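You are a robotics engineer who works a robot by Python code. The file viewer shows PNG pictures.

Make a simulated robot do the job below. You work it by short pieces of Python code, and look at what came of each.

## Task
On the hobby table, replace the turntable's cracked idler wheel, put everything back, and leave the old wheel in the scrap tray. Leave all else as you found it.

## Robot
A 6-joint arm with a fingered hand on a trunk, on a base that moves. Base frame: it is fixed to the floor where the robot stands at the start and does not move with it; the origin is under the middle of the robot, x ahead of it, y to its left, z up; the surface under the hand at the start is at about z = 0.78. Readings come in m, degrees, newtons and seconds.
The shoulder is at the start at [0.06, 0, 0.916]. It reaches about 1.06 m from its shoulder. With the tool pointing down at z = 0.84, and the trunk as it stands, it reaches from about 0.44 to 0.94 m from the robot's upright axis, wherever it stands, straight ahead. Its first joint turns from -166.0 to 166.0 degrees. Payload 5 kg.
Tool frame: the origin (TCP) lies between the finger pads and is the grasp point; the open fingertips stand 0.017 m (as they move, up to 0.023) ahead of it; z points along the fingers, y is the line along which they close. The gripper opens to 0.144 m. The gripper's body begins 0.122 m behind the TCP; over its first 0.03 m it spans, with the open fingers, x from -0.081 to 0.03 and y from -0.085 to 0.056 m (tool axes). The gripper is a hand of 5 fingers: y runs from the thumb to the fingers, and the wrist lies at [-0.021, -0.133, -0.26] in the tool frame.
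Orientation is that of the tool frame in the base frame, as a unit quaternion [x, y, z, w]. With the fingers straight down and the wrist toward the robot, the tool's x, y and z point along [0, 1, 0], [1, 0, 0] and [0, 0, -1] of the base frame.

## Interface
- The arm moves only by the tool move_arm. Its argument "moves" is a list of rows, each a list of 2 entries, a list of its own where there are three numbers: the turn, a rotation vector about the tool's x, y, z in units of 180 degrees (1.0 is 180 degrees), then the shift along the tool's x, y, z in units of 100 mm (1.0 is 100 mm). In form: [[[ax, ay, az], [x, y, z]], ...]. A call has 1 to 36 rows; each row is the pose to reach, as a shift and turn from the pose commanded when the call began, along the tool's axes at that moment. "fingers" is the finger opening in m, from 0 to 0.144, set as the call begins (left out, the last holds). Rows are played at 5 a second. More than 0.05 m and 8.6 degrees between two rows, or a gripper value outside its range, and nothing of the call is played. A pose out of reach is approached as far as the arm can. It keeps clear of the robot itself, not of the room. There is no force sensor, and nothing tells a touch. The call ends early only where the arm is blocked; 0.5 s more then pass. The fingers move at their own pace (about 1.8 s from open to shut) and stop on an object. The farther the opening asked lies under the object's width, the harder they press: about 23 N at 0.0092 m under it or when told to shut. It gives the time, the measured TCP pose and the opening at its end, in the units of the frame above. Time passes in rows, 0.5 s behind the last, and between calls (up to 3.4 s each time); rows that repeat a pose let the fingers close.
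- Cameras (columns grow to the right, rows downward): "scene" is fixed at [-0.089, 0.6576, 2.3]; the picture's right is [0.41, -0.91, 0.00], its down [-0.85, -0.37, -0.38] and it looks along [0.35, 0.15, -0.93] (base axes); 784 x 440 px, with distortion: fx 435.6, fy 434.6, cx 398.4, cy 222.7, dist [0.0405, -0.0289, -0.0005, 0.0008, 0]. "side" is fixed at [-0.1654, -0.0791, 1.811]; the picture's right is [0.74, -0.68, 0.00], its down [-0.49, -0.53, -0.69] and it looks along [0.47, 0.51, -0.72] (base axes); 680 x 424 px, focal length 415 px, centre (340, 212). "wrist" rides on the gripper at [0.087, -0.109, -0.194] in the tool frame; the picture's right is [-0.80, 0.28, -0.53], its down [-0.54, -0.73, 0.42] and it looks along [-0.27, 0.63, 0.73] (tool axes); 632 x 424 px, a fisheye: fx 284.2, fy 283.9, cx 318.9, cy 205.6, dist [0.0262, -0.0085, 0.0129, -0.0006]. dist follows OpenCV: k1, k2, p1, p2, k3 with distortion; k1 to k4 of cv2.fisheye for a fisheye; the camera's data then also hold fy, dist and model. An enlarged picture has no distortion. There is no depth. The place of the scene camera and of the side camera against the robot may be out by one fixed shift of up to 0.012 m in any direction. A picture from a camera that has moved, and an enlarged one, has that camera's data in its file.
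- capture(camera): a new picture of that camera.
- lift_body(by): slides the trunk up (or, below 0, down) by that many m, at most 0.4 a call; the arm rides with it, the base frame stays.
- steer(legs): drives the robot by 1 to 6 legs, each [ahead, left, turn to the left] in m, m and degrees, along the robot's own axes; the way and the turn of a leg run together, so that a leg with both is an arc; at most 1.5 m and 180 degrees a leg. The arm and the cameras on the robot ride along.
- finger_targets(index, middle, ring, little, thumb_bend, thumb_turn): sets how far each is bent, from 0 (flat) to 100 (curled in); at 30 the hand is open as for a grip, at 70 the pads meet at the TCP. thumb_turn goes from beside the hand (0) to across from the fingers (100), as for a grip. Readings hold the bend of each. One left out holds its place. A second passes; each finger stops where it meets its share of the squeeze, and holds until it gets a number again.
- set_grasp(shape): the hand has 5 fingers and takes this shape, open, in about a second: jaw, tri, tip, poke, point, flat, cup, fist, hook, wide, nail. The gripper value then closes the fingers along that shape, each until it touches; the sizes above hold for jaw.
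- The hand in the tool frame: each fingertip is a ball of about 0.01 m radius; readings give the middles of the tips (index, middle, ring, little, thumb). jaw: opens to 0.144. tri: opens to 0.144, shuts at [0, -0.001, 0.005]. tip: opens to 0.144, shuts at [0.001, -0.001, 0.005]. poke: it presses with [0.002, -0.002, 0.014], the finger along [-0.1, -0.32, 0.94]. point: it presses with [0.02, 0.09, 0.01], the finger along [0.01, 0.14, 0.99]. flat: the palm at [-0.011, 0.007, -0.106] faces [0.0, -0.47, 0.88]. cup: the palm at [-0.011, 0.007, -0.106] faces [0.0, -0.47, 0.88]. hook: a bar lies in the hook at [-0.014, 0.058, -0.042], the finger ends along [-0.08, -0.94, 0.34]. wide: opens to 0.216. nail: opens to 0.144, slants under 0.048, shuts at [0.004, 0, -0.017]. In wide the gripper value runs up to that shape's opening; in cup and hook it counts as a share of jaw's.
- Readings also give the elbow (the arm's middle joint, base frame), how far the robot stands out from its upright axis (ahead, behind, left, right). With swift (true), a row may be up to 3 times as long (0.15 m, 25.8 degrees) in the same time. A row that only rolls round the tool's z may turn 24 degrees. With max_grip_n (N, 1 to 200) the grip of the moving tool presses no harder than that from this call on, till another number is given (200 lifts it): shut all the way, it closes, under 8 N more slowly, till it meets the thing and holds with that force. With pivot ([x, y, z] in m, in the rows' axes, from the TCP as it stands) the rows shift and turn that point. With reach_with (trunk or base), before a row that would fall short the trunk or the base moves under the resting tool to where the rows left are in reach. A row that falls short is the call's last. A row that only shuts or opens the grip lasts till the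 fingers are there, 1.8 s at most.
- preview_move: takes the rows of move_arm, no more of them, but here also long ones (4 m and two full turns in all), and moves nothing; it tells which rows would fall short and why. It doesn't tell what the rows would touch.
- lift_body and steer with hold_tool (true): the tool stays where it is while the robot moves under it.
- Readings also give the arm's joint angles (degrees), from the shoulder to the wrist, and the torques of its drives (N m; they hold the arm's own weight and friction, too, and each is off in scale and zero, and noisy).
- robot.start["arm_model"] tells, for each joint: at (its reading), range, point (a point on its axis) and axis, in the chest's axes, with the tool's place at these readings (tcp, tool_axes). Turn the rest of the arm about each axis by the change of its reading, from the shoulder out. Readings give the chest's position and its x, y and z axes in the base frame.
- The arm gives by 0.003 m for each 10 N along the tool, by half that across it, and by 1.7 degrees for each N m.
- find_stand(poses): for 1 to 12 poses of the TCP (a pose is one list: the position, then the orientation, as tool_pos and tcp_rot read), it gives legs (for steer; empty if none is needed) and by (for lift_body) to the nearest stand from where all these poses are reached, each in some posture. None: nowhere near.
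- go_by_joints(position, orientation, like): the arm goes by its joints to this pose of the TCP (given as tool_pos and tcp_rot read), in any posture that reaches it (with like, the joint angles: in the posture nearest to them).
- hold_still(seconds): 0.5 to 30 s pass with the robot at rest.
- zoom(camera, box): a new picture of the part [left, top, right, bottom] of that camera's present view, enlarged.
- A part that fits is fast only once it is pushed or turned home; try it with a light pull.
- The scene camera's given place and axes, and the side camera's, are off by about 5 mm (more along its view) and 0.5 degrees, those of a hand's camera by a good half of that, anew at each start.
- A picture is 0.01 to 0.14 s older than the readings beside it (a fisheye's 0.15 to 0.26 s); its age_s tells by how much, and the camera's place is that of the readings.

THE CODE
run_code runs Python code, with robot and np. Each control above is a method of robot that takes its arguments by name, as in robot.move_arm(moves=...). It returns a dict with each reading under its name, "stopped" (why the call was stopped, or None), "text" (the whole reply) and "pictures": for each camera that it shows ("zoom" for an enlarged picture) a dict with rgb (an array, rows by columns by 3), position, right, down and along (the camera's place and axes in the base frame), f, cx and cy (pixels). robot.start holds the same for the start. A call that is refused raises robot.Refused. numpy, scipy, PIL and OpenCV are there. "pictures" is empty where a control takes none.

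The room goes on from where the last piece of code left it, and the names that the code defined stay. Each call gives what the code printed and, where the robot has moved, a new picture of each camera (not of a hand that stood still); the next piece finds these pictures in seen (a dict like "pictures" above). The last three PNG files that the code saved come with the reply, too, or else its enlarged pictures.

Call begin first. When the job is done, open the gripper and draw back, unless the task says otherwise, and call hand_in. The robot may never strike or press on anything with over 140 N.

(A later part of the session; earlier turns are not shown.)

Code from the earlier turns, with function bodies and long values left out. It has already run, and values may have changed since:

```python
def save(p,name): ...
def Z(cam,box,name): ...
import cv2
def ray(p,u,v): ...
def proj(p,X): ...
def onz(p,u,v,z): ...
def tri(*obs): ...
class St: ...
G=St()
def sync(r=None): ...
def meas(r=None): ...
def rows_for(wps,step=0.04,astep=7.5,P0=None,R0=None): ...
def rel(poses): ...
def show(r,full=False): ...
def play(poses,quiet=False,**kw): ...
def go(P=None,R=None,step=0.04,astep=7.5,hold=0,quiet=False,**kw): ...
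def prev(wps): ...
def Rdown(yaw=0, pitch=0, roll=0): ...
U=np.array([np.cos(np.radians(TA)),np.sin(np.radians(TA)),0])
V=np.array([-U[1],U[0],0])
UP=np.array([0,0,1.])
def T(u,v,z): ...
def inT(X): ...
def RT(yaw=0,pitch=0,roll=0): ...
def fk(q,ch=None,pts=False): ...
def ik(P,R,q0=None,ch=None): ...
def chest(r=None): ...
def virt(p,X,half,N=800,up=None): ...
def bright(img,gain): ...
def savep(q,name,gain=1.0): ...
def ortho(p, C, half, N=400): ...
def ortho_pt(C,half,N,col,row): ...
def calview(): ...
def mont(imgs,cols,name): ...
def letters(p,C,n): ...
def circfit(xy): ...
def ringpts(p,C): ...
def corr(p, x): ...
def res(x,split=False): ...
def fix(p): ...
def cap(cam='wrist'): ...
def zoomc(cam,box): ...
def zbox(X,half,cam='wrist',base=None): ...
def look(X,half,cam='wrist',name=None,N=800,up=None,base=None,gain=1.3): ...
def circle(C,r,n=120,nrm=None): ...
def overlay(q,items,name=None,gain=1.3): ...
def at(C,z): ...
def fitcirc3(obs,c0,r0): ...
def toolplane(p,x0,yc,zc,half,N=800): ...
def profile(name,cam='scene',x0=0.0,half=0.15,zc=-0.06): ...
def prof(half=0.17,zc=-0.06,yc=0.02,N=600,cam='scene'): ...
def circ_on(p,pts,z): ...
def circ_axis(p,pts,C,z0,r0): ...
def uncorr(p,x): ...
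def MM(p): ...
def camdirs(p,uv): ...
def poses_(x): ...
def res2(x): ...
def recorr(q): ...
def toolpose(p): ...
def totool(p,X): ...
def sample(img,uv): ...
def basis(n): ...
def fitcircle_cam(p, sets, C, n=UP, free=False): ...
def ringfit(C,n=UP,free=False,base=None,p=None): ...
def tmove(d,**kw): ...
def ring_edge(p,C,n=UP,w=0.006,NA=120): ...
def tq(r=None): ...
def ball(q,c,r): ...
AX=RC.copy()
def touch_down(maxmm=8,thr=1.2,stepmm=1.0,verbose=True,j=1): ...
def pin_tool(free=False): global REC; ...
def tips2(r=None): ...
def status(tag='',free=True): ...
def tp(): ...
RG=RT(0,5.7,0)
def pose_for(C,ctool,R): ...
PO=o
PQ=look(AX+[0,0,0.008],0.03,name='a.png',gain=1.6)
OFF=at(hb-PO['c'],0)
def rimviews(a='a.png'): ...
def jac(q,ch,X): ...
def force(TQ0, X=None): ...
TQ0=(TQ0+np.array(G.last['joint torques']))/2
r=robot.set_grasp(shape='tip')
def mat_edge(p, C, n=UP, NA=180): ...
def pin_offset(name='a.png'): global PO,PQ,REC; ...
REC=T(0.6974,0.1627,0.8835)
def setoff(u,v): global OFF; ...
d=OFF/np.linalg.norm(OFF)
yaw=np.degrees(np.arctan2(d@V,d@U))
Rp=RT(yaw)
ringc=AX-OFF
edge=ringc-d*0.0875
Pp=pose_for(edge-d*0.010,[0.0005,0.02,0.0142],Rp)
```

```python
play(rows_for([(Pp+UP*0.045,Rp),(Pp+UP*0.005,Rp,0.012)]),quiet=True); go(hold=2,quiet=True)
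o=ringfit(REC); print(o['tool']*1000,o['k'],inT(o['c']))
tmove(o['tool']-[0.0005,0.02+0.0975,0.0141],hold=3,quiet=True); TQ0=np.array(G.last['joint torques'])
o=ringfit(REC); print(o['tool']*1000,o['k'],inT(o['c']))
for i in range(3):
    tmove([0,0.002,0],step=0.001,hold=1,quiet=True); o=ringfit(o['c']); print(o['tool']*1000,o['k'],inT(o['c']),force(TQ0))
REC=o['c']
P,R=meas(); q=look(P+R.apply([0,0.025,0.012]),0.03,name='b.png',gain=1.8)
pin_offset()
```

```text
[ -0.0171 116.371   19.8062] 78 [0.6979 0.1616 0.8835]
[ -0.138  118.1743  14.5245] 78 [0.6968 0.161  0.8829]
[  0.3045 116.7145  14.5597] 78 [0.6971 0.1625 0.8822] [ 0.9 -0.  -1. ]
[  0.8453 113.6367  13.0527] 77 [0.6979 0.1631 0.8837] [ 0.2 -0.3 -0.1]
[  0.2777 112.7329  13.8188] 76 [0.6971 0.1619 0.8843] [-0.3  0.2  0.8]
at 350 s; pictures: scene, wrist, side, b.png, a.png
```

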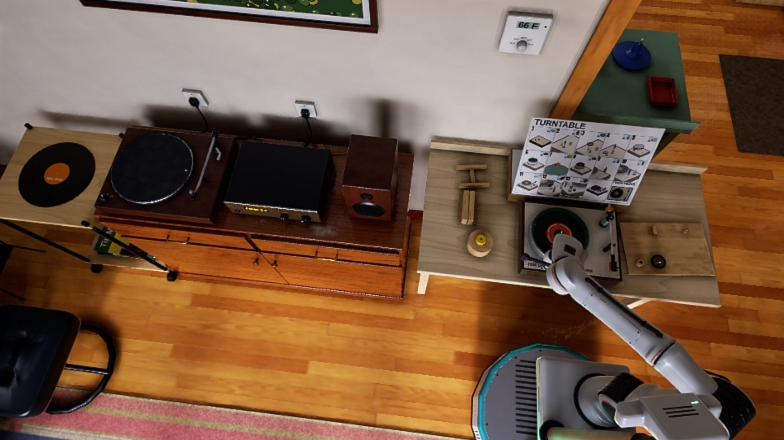

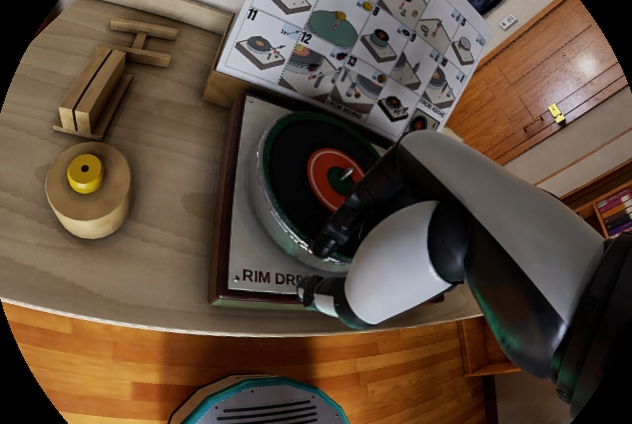

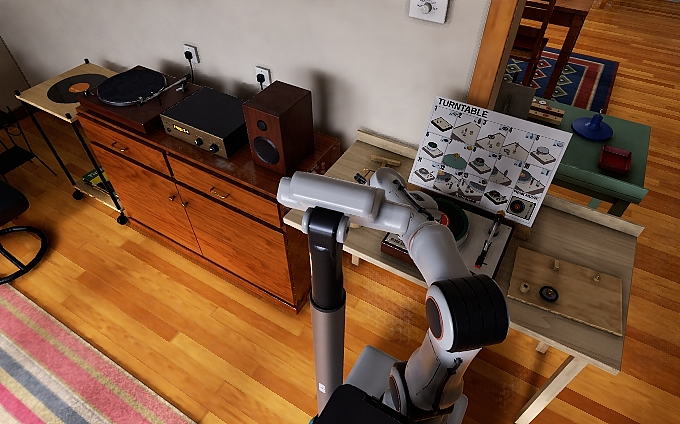

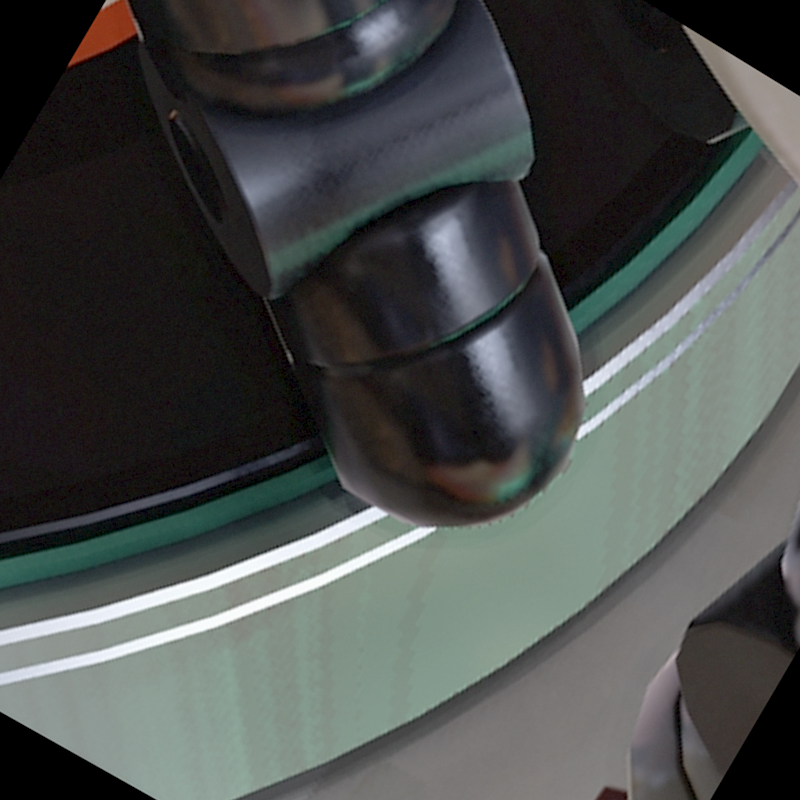

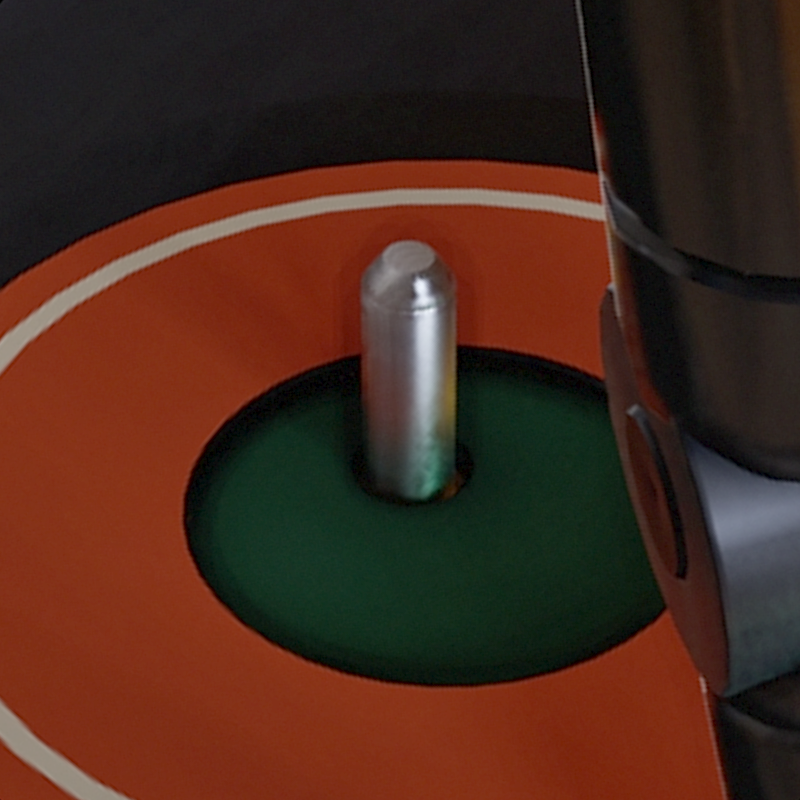

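```python
for i in range(4):
    tmove([0,0.0015,0],step=0.001,hold=1,quiet=True); o=ringfit(o['c']); print(o['tool']*1000,o['k'],inT(o['c']),force(TQ0))
REC=o['c']; pin_offset()
```

```text
[  0.142  110.7233  13.8302] 76 [0.697  0.161  0.8841] [0.2 0.1 0.8]
[  0.6673 108.5884  14.1677] 76 [0.6982 0.1618 0.8829] [-0.1 -0.   0.5]
[  0.8818 105.9532  11.3021] 74 [0.6955 0.1638 0.8879] [ 1.  -0.7 -1.5]
[  0.8999 105.8334  10.9076] 74 [0.6973 0.1628 0.8871] [-0.1 -0.2  0.2]
at 353 s; pictures: scene, wrist, side, a.png
```

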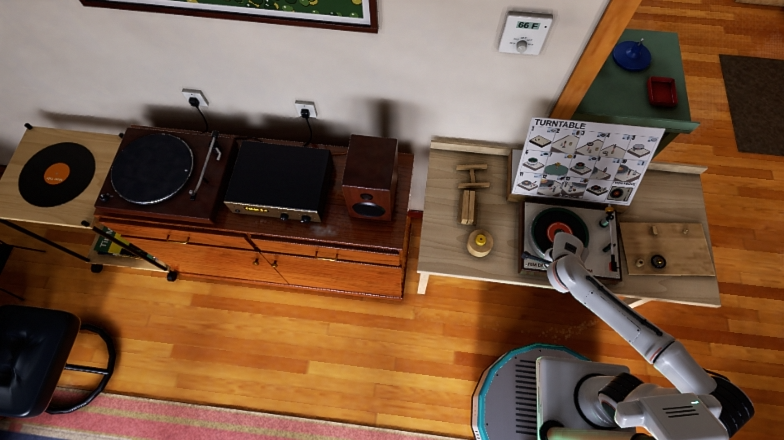

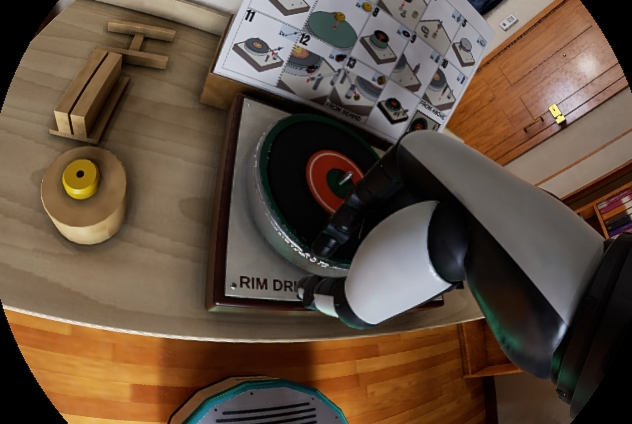

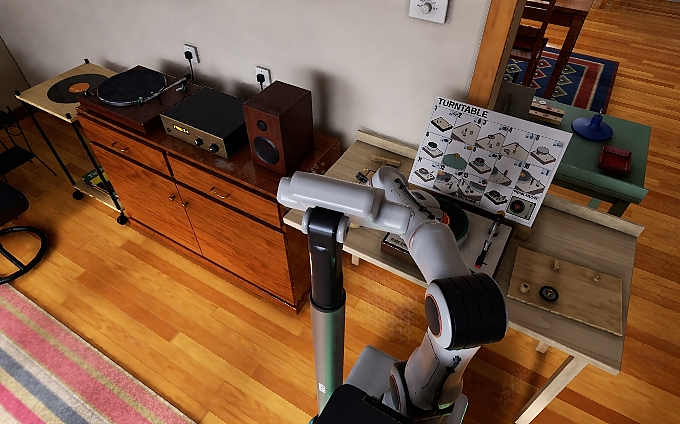

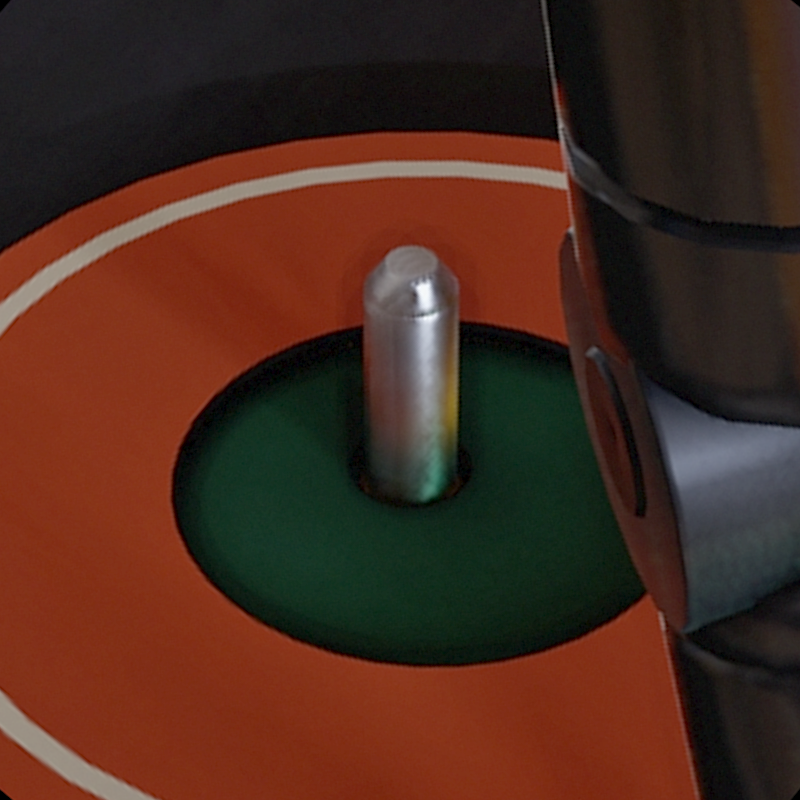

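```python
def onplane(p,u,v,C,n):
    o,d=ray(p,u,v); return o+d*((np.array(C)-o)@n)/(d@n)
def pin_offset(name='a.png'):
    global REC,PO,PQ
    PO=ringfit(REC,free=True); REC=PO['c']; PQ=look(AX+[0,0,0.006],0.03,name=name,gain=1.6)
    print('ring',inT(REC),'tool',PO['tool']*1000,'tilt',np.degrees(inT(PO['n'])[:2]))
def setoff(u,v):
    global OFF
    n=PO['n']; OFF=onplane(PQ,u,v,PO['c']+n*0.018,n)-n*0.018-PO['c']; OFF[2]=0; print('pin-ring mm',inT(OFF)*1000)
pin_offset(); setoff(411,262)
tmove([0,0.002,0],step=0.001,hold=1,quiet=True); print(force(TQ0)); pin_offset()
```

```text
ring [0.6997 0.1608 0.8843] tool [  0.0724 108.8942  13.7393] tilt [-0.698   0.3278]
pin-ring mm [ 4.0745 -1.861   0.    ]
[ 0.8 -0.6 -0.6]
ring [0.701  0.161  0.8842] tool [ -0.4684 108.8051  13.6152] tilt [-0.5137  0.181 ]
at 354 s; pictures: scene, wrist, side, a.png
```

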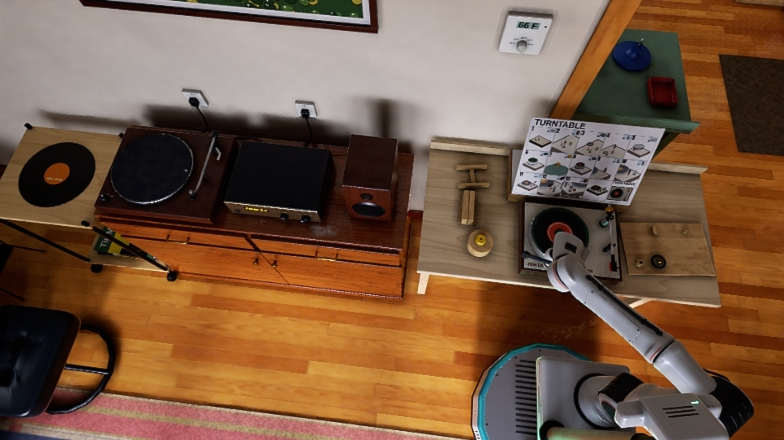

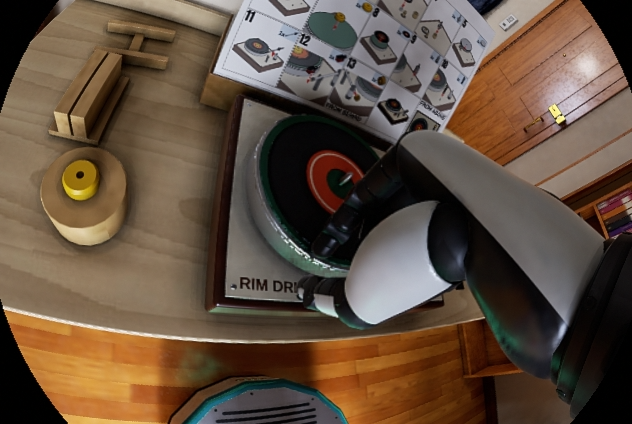

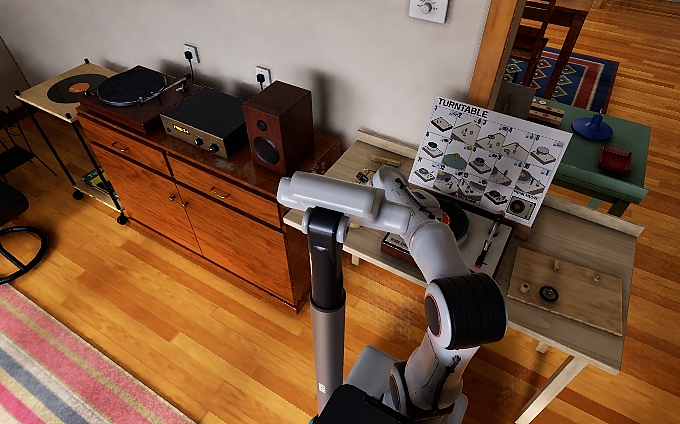

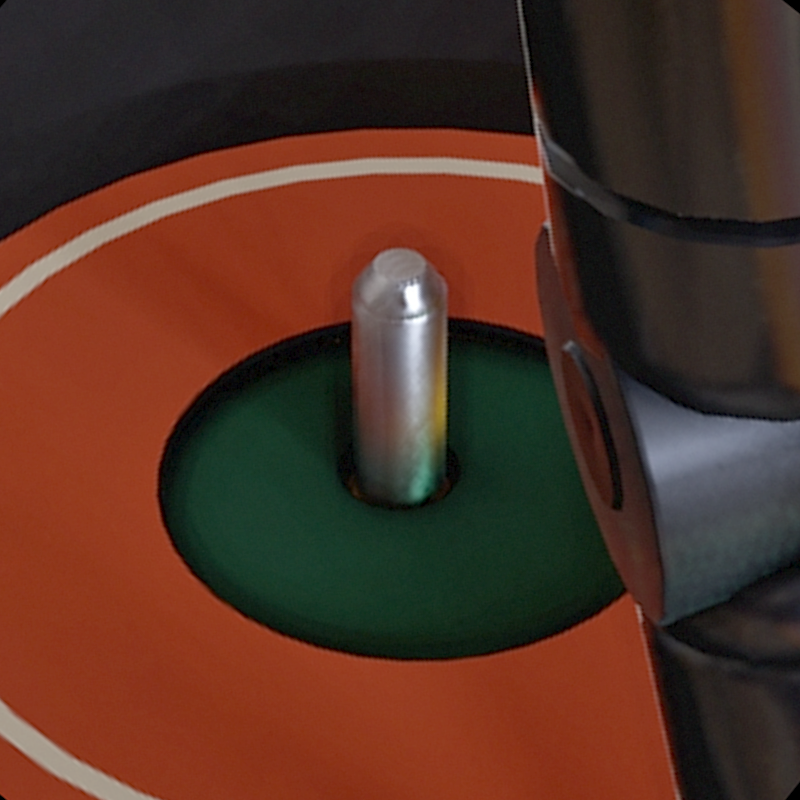

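```python
setoff(400,264)
PIN_T=cv2.cvtColor(PQ['rgb'],cv2.COLOR_RGB2GRAY)[264-30:264+61,400-45:400+46].copy()
def findpin(q,Tm=None,c=(45,30)):
    Tm=PIN_T if Tm is None else Tm
    g=cv2.cvtColor(q['rgb'],cv2.COLOR_RGB2GRAY); m=cv2.matchTemplate(g,Tm,cv2.TM_CCOEFF_NORMED); _,s,_,l=cv2.minMaxLoc(m)
    return l[0]+c[0],l[1]+c[1],s
for i in range(4):
    dd=G.R.inv().apply(OFF)
    if dd[1]<0.0005: break
    tmove([np.clip(dd[0],-0.0005,0.0005),min(dd[1]*0.7,0.0015),0],step=0.001,hold=2,quiet=True); pin_offset(); u_,v_,s_=findpin(PQ); print(u_,v_,s_); setoff(u_,v_)
tmove([0,-0.004,0],step=0.002,quiet=True); go(G.P+UP*0.05,step=0.015,quiet=True)
go(at(AX,0.95)-V*0.03,RT(),hold=3,quiet=True); pin_offset()
```

```text
pin-ring mm [ 3.3154 -1.4947  0.    ]
ring [0.703  0.1589 0.8828] tool [ -0.073  108.311   13.3112] tilt [-0.8145  0.4047]
409 272 0.9450257420539856
pin-ring mm [ 1.4754 -0.5664  0.    ]
ring [0.7053 0.1586 0.8826] tool [ -0.4555 109.9244  13.8184] tilt [-0.4605  0.1518]
403 277 0.9898135662078857
pin-ring mm [-0.8287  0.4758  0.    ]
ring [0.7045 0.1576 0.8835] tool [27.9879  0.8526 66.6438] tilt [-0.2481  0.021 ]
at 359 s; pictures: scene, wrist, side, a.png
```

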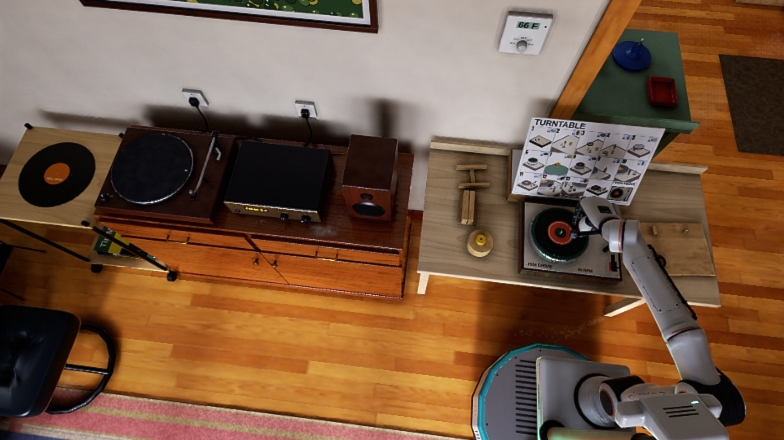

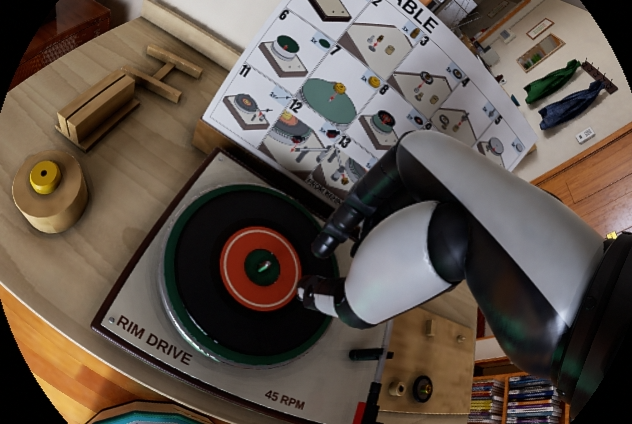

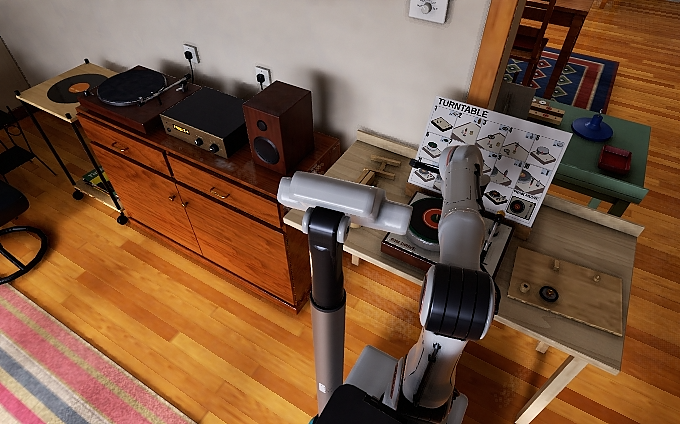

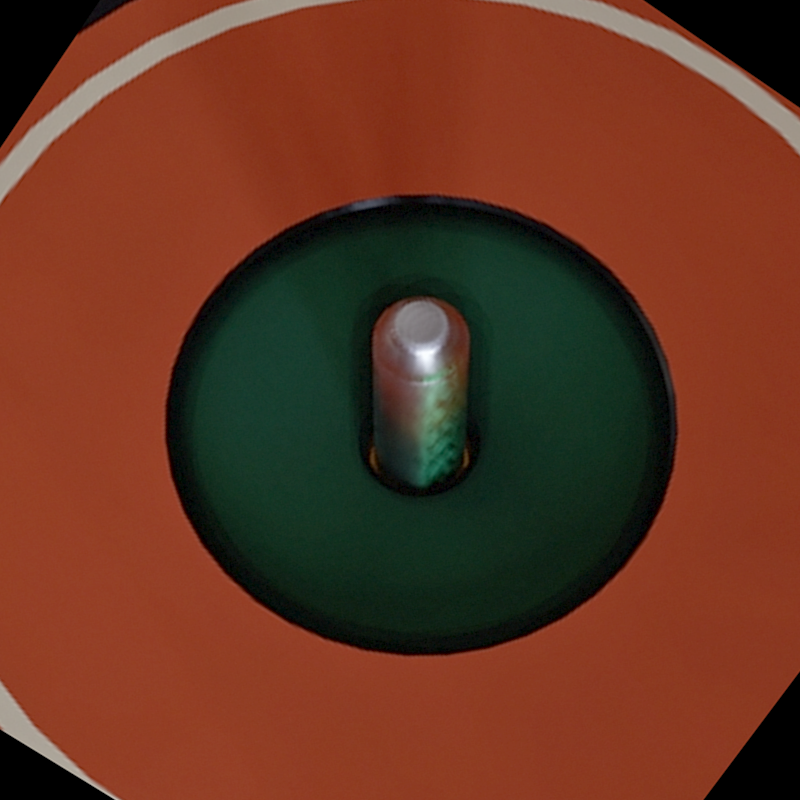

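```python
setoff(421,320)
go(at(G.P,0.97),quiet=True)
r=robot.set_grasp(shape='wide'); G.last=r
go(hold=3,fingers=0.216,quiet=True)
def tp(): return (np.array(G.last['fingertips'])*1000).round(0).astype(int).tolist()
def st(tag):
    o=pin_tool(True); t=np.array(G.last['fingertips'])*1000
    print(f"{tag}: z {G.P[2]:.4f} ringw {inT(o['c']).round(4)} tool {(o['pin']*1000).round(1)} tilt {np.degrees(inT(o['n'])[:2]).round(1)} F {force(TQ0,AX)} I {t[0].round(0)} M {t[1].round(0)} T {t[4].round(0)}")
    return o
CTOOL=np.array([-0.002,0.0058,-0.0235])
P_=pose_for(AX,CTOOL,RG)
go(P_+UP*0.04,RG,hold=2,quiet=True)
o=pin_tool(); tmove(o['pin']-CTOOL-RG.inv().apply(-UP*0.015),step=0.01,hold=2,quiet=True)
o=pin_tool(); tmove(o['pin']-CTOOL,step=0.005,hold=3,quiet=True)
TQ0=np.array(G.last['joint torques']); st('down')
G.last=robot.finger_targets(thumb_bend=0,thumb_turn=100); G.last=robot.hold_still(seconds=0.5); TQ0=(TQ0+np.array(G.last['joint torques']))/2; st('thumb0')
go(G.P-U*0.006,step=0.002,hold=2,quiet=True); st('preload')
G.last=robot.finger_targets(thumb_bend=60); G.last=robot.hold_still(seconds=0.5); st('closed')
rimviews()
for i in range(5):
    go(G.P+UP*0.002,hold=1,quiet=True); st('up%d'%i)
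rimviews('b.png')
```

```text
pin-ring mm [-0.7236  0.5037  0.    ]
down: z 0.8606 ringw [0.7046 0.1582 0.8842] tool [ -1.6   5.3 -23.8] tilt [ 0. -0.] F [0. 0. 0.] I [  9. 117. -25.] M [-17. 118. -24.] T [   0. -120.  -22.]
thumb0: z 0.8606 ringw [0.7045 0.1583 0.8843] tool [ -1.6   5.2 -23.8] tilt [ 0.1 -0. ] F [ 0.1  0.2 -0.3] I [  9. 117. -25.] M [-17. 118. -24.] T [   2. -112.  -12.]
preload: z 0.8606 ringw [0.7034 0.1587 0.8843] tool [ -1.6   9.5 -23.6] tilt [-0.4 -0. ] F [-4.5 -0.5  0. ] I [  8. 119. -26.] M [-16. 120. -25.] T [   2. -112.  -12.]
closed: z 0.8606 ringw [0.7053 0.1589 0.8842] tool [ -0.5  12.1 -20.7] tilt [-3.8 -0.2] F [  9.7   4.1 -13.6] I [  7. 121. -27.] M [-19. 121. -25.] T [ -0. -91.  -1.]
up0: z 0.8626 ringw [0.7048 0.1593 0.8849] tool [ -0.6  12.4 -20.3] tilt [-3.8 -0. ] F [ 7.7  4.  -8.8] I [  7. 121. -27.] M [-19. 121. -25.] T [ -0. -91.  -0.]
up1: z 0.8646 ringw [0.7056 0.1597 0.8853] tool [ -0.2  12.6 -19.9] tilt [-3.7  0. ] F [ 5.5  4.4 -6.1] I [  7. 121. -27.] M [-19. 121. -25.] T [  1. -89.   0.]
up2: z 0.8666 ringw [0.7057 0.1589 0.8855] tool [ -0.6  12.8 -18.5] tilt [-3.7  0.1] F [ 4.5  2.  -4.4] I [  7. 120. -27.] M [-19. 121. -25.] T [  1. -89.   1.]
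up3: z 0.8686 ringw [0.7048 0.1581 0.8848] tool [ -3.   13.1 -16.1] tilt [-4.2 -0.7] F [ 3.4 -5.5 -4.1] I [  7. 120. -27.] M [-17. 119. -24.] T [ -2. -82.   2.]
up4: z 0.8706 ringw [0.7038 0.1584 0.8849] tool [ -0.7  12.6 -15.4] tilt [-4.2  0.2] F [ 5.5 -0.3 -3.5] I [  6. 120. -26.] M [-18. 119. -24.] T [  2. -83.   2.]
at 374 s; pictures: scene, wrist, side, a.png, b.png
```

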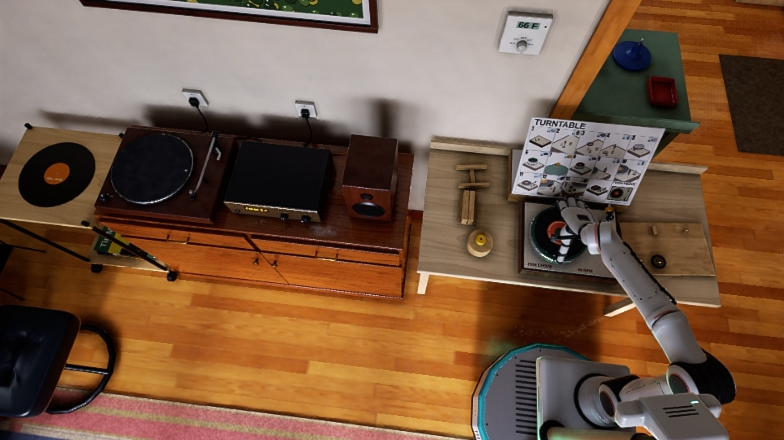

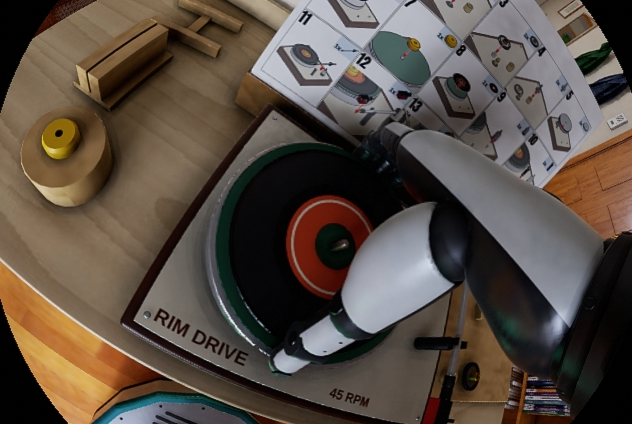

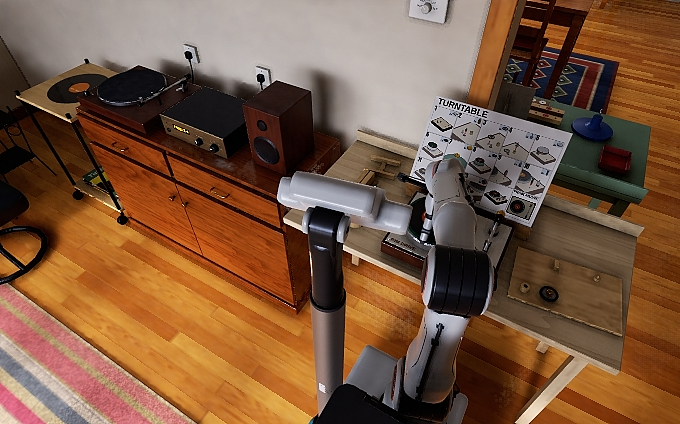

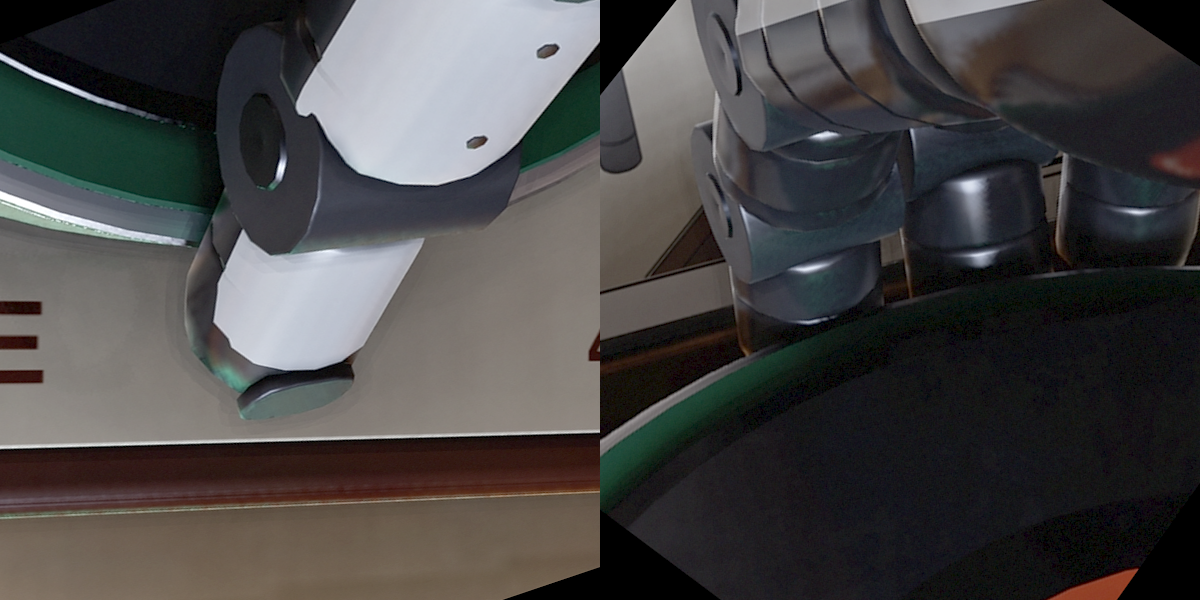

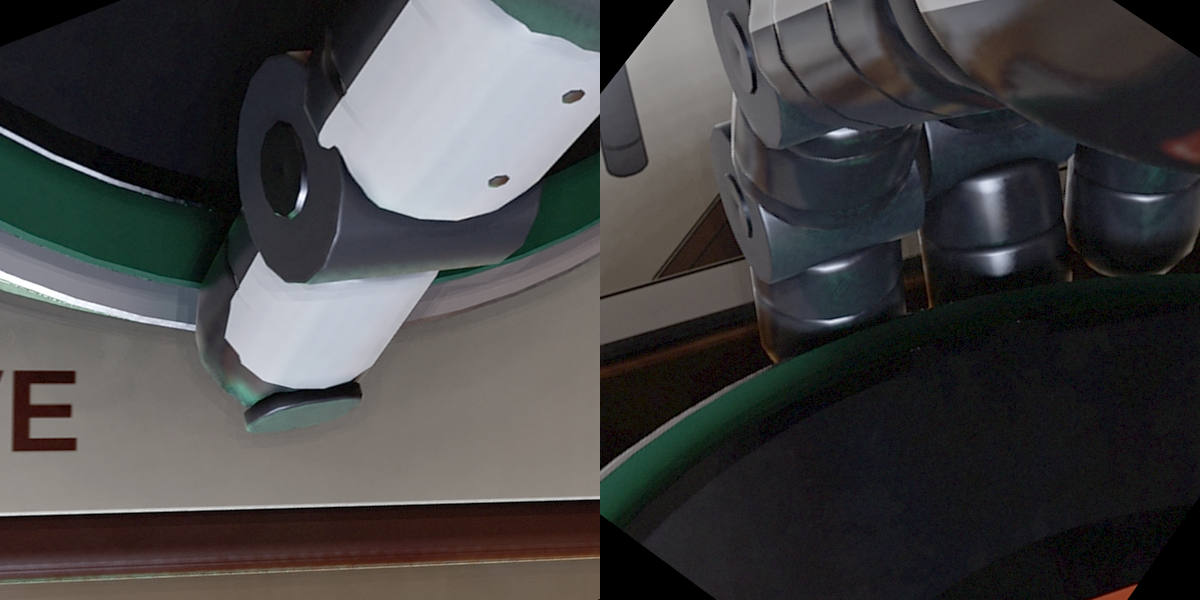

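```python
G.last=robot.finger_targets(thumb_bend=0,thumb_turn=100)
go(G.P+UP*0.02+U*0.004,step=0.005,hold=1,quiet=True)
G.last=robot.finger_targets(index=0,middle=0,ring=0,little=0,thumb_bend=15,thumb_turn=100)
G.last=robot.finger_targets(index=0,middle=0,ring=0,little=0,thumb_bend=15,thumb_turn=100); G.last=robot.hold_still(seconds=0.5)
TQ0=np.array(G.last['joint torques']); o=st('above')
CT2=np.array([0.0,0.0215,-0.032])
tmove(o['pin']-CT2-RG.inv().apply(-UP*0.015),step=0.01,hold=2,quiet=True); o=st('mid')
tmove(o['pin']-CT2,step=0.005,hold=3,quiet=True); o=st('down')
rimviews()
```

```text
above: z 0.8906 ringw [0.7051 0.1592 0.8834] tool [-0.3 10.1  6.5] tilt [-0.  -0.2] F [0. 0. 0.] I [ 17. 137. -36.] M [-15. 136. -17.] T [   1. -100.   -4.]
mid: z 0.8685 ringw [0.7049 0.1586 0.8832] tool [ -0.5  23.2 -16.8] tilt [ 0.1 -0.1] F [ 1.   0.2 -2.5] I [ 17. 137. -34.] M [-15. 150. -27.] T [   1. -100.   -4.]
down: z 0.8532 ringw [0.7071 0.1585 0.8839] tool [ -0.2  21.7 -32.1] tilt [0.1 0. ] F [ 0.2 -0.1 -1.1] I [ 17. 137. -34.] M [-15. 150. -27.] T [   1. -100.   -4.]
at 382 s; pictures: scene, wrist, side, a.png
```

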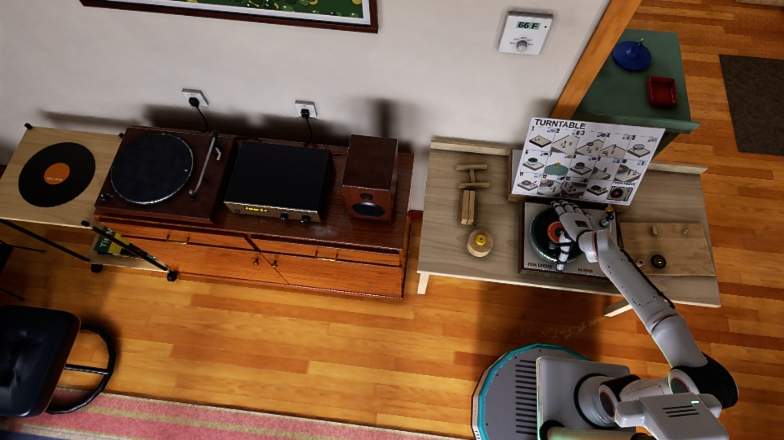

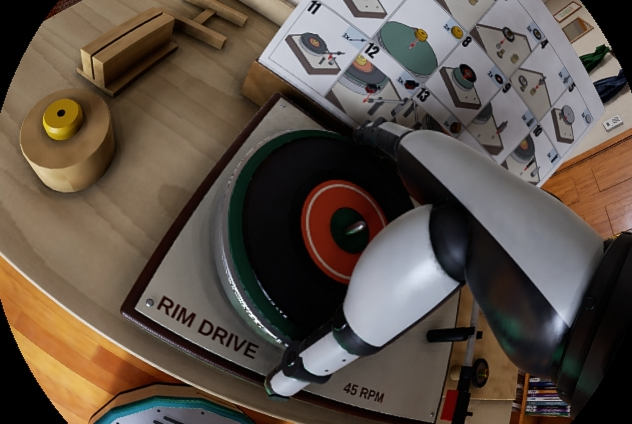

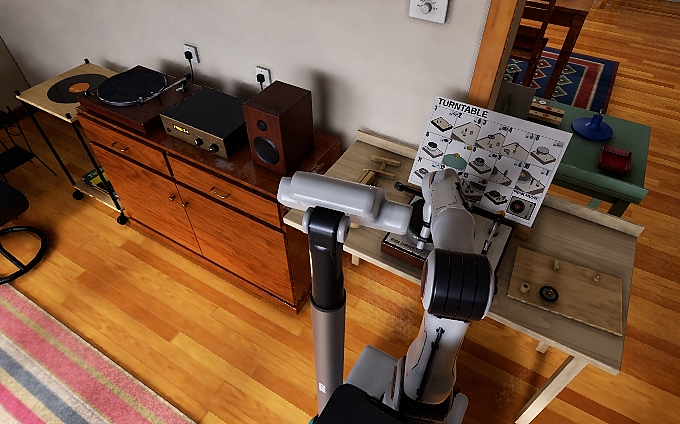

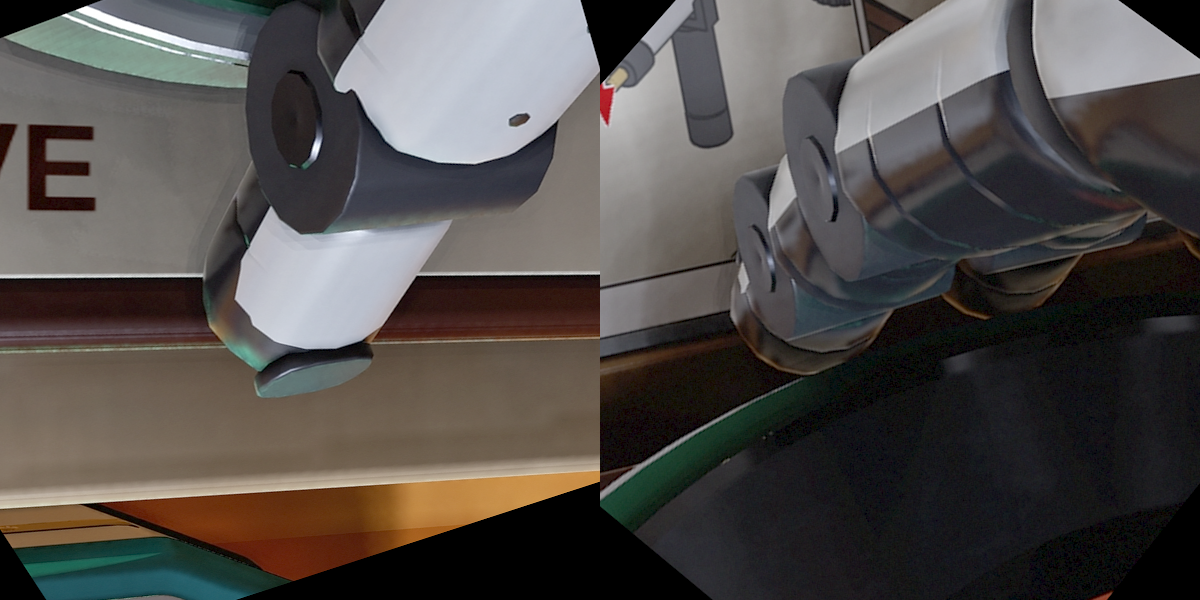

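```python
TQ0=np.array(G.last['joint torques'])
TH=AX-U*0.1-UP*0.007
def st2(tag):
    o=pin_tool(True); t=np.array(G.last['fingertips'])*1000; F_=force(TQ0,TH)
    print(f"{tag}: z {G.P[2]:.4f} tool {(o['pin']*1000).round(1)} tilt {np.degrees(inT(o['n'])[:2]).round(1)} F {F_} T {t[4].round(0)}")
    return F_
for i in range(7):
    go(G.P+U*0.0015,hold=1,quiet=True); F_=st2('push%d'%i)
    if F_[0]>6: break
for i in range(9):
    go(G.P+UP*0.0015+U*(0.0005 if F_[0]<6.5 else 0),hold=1,quiet=True); F_=st2('up%d'%i)
rimviews()
```

```text
push0: z 0.8532 tool [ -0.1  21.4 -32.2] tilt [-0.1 -0. ] F [ 0.2 -0.  -0.5] T [   1. -100.   -4.]
push1: z 0.8532 tool [ -0.1  20.2 -32.4] tilt [ 0.  -0.1] F [-0.1  0.  -0.7] T [   1. -100.   -4.]
push2: z 0.8532 tool [  0.7  16.8 -32.3] tilt [-0.  -0.1] F [ 0.7  0.1 -0.6] T [   5. -101.   -5.]
push3: z 0.8532 tool [  0.5  15.8 -32.1] tilt [-0. -0.] F [ 1.   0.  -1.1] T [   4. -100.   -5.]
push4: z 0.8532 tool [  0.   15.9 -32.5] tilt [-1.7  0.2] F [ 5.3 -0.2 -0.6] T [ 10. -97.  -3.]
push5: z 0.8532 tool [  0.   13.2 -32. ] tilt [ 0.  -0.1] F [ 0.9 -0.4  0.6] T [  12. -102.   -5.]
push6: z 0.8532 tool [ -0.4  13.3 -32.3] tilt [-1.3  0.1] F [ 7.2 -0.5 -1.4] T [  15. -100.   -4.]
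up0: z 0.8547 tool [ -0.4  12.6 -31.3] tilt [-0.3 -0. ] F [ 1.2 -0.2 -0.1] T [  16. -100.   -5.]
up1: z 0.8562 tool [ -0.4  11.9 -29.7] tilt [ 0.1 -0. ] F [ 1.4 -0.2  0. ] T [  16. -100.   -5.]
up2: z 0.8577 tool [ -0.5  11.6 -28.4] tilt [-0.  0.] F [0.4 0.1 0.4] T [  16. -100.   -5.]
up3: z 0.8592 tool [ -0.7  11.3 -26.5] tilt [ 0.1 -0. ] F [ 0.4 -0.2  0.3] T [  16. -100.   -5.]
up4: z 0.8607 tool [ -0.7  10.5 -24.8] tilt [ 0.1 -0.1] F [0.5 0.2 0.5] T [  14. -101.   -4.]
up5: z 0.8622 tool [ -0.6  10.5 -24.8] tilt [ 0. -0.] F [-0.1  0.   0.7] T [  15. -102.   -5.]
up6: z 0.8637 tool [ -0.7  10.8 -22.5] tilt [ 0.1 -0.1] F [0.4 0.2 0. ] T [  16. -101.   -5.]
up7: z 0.8652 tool [ -0.7  10.1 -21.7] tilt [-0.  -0.1] F [-0.5 -0.   1.4] T [  16. -101.   -5.]
up8: z 0.8667 tool [  0.    8.9 -18. ] tilt [0.1 0. ] F [0.2 0.1 1.3] T [  16. -101.   -5.]
at 394 s; pictures: scene, wrist, side, a.png
```

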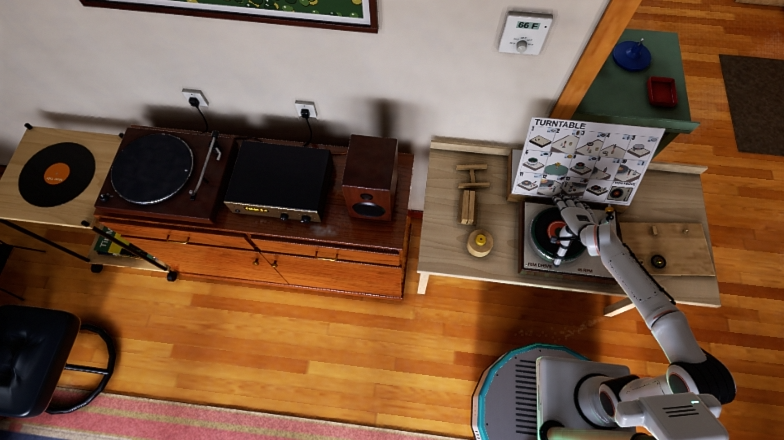

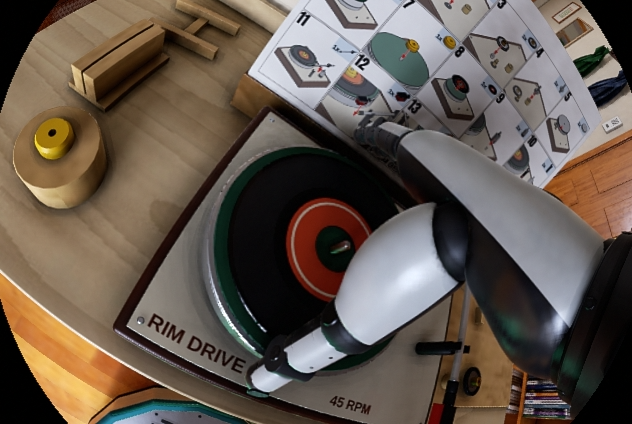

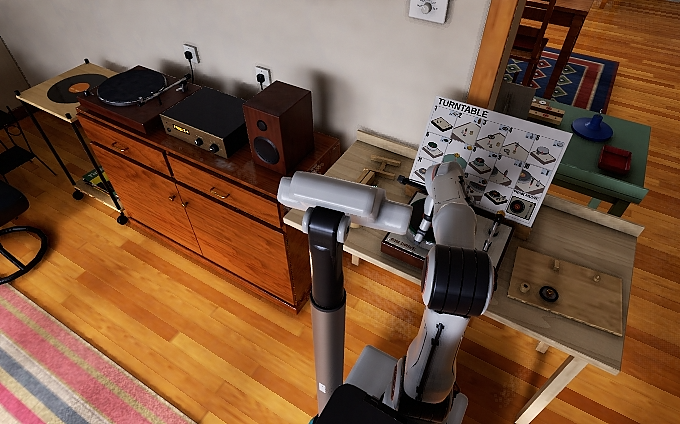

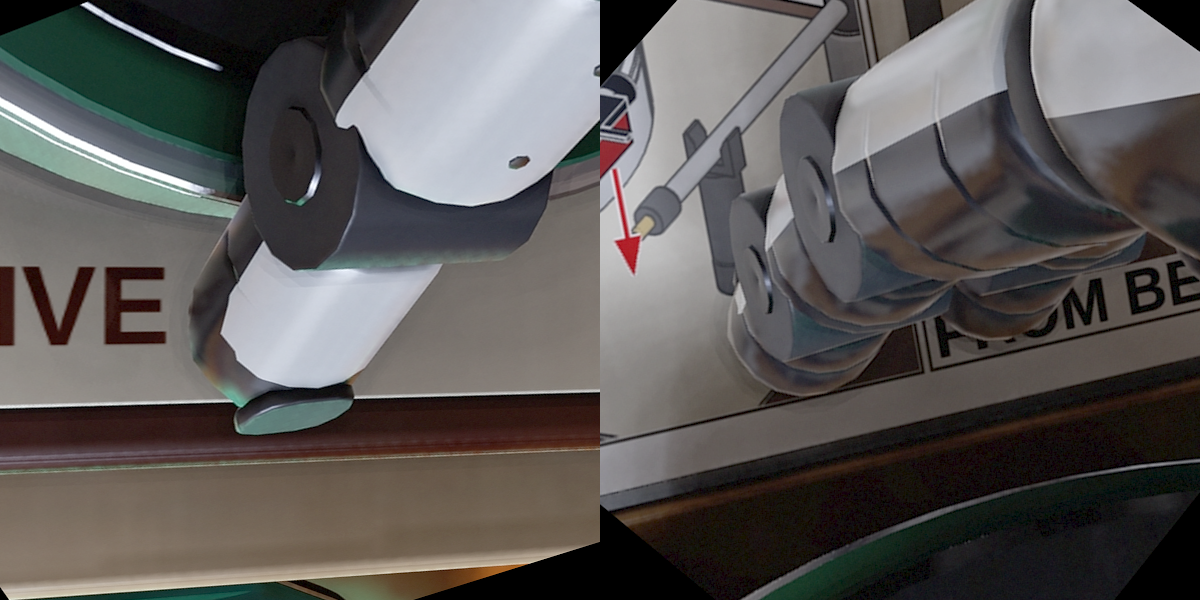

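```python
go(G.P+UP*0.05-U*0.005,step=0.012,quiet=True); go(at(G.P,0.97),quiet=True)
r=robot.set_grasp(shape='tip'); G.last=r
go(at(AX,0.95)-V*0.03,RT(),fingers=0.014,hold=8,quiet=True); REC=AX.copy(); pin_offset()
PIN_T=None
```

```text
ring [0.7049 0.1581 0.8852] tool [27.9133  0.4176 66.3465] tilt [-0.0318 -0.0701]
at 399 s; pictures: scene, wrist, side, a.png
```

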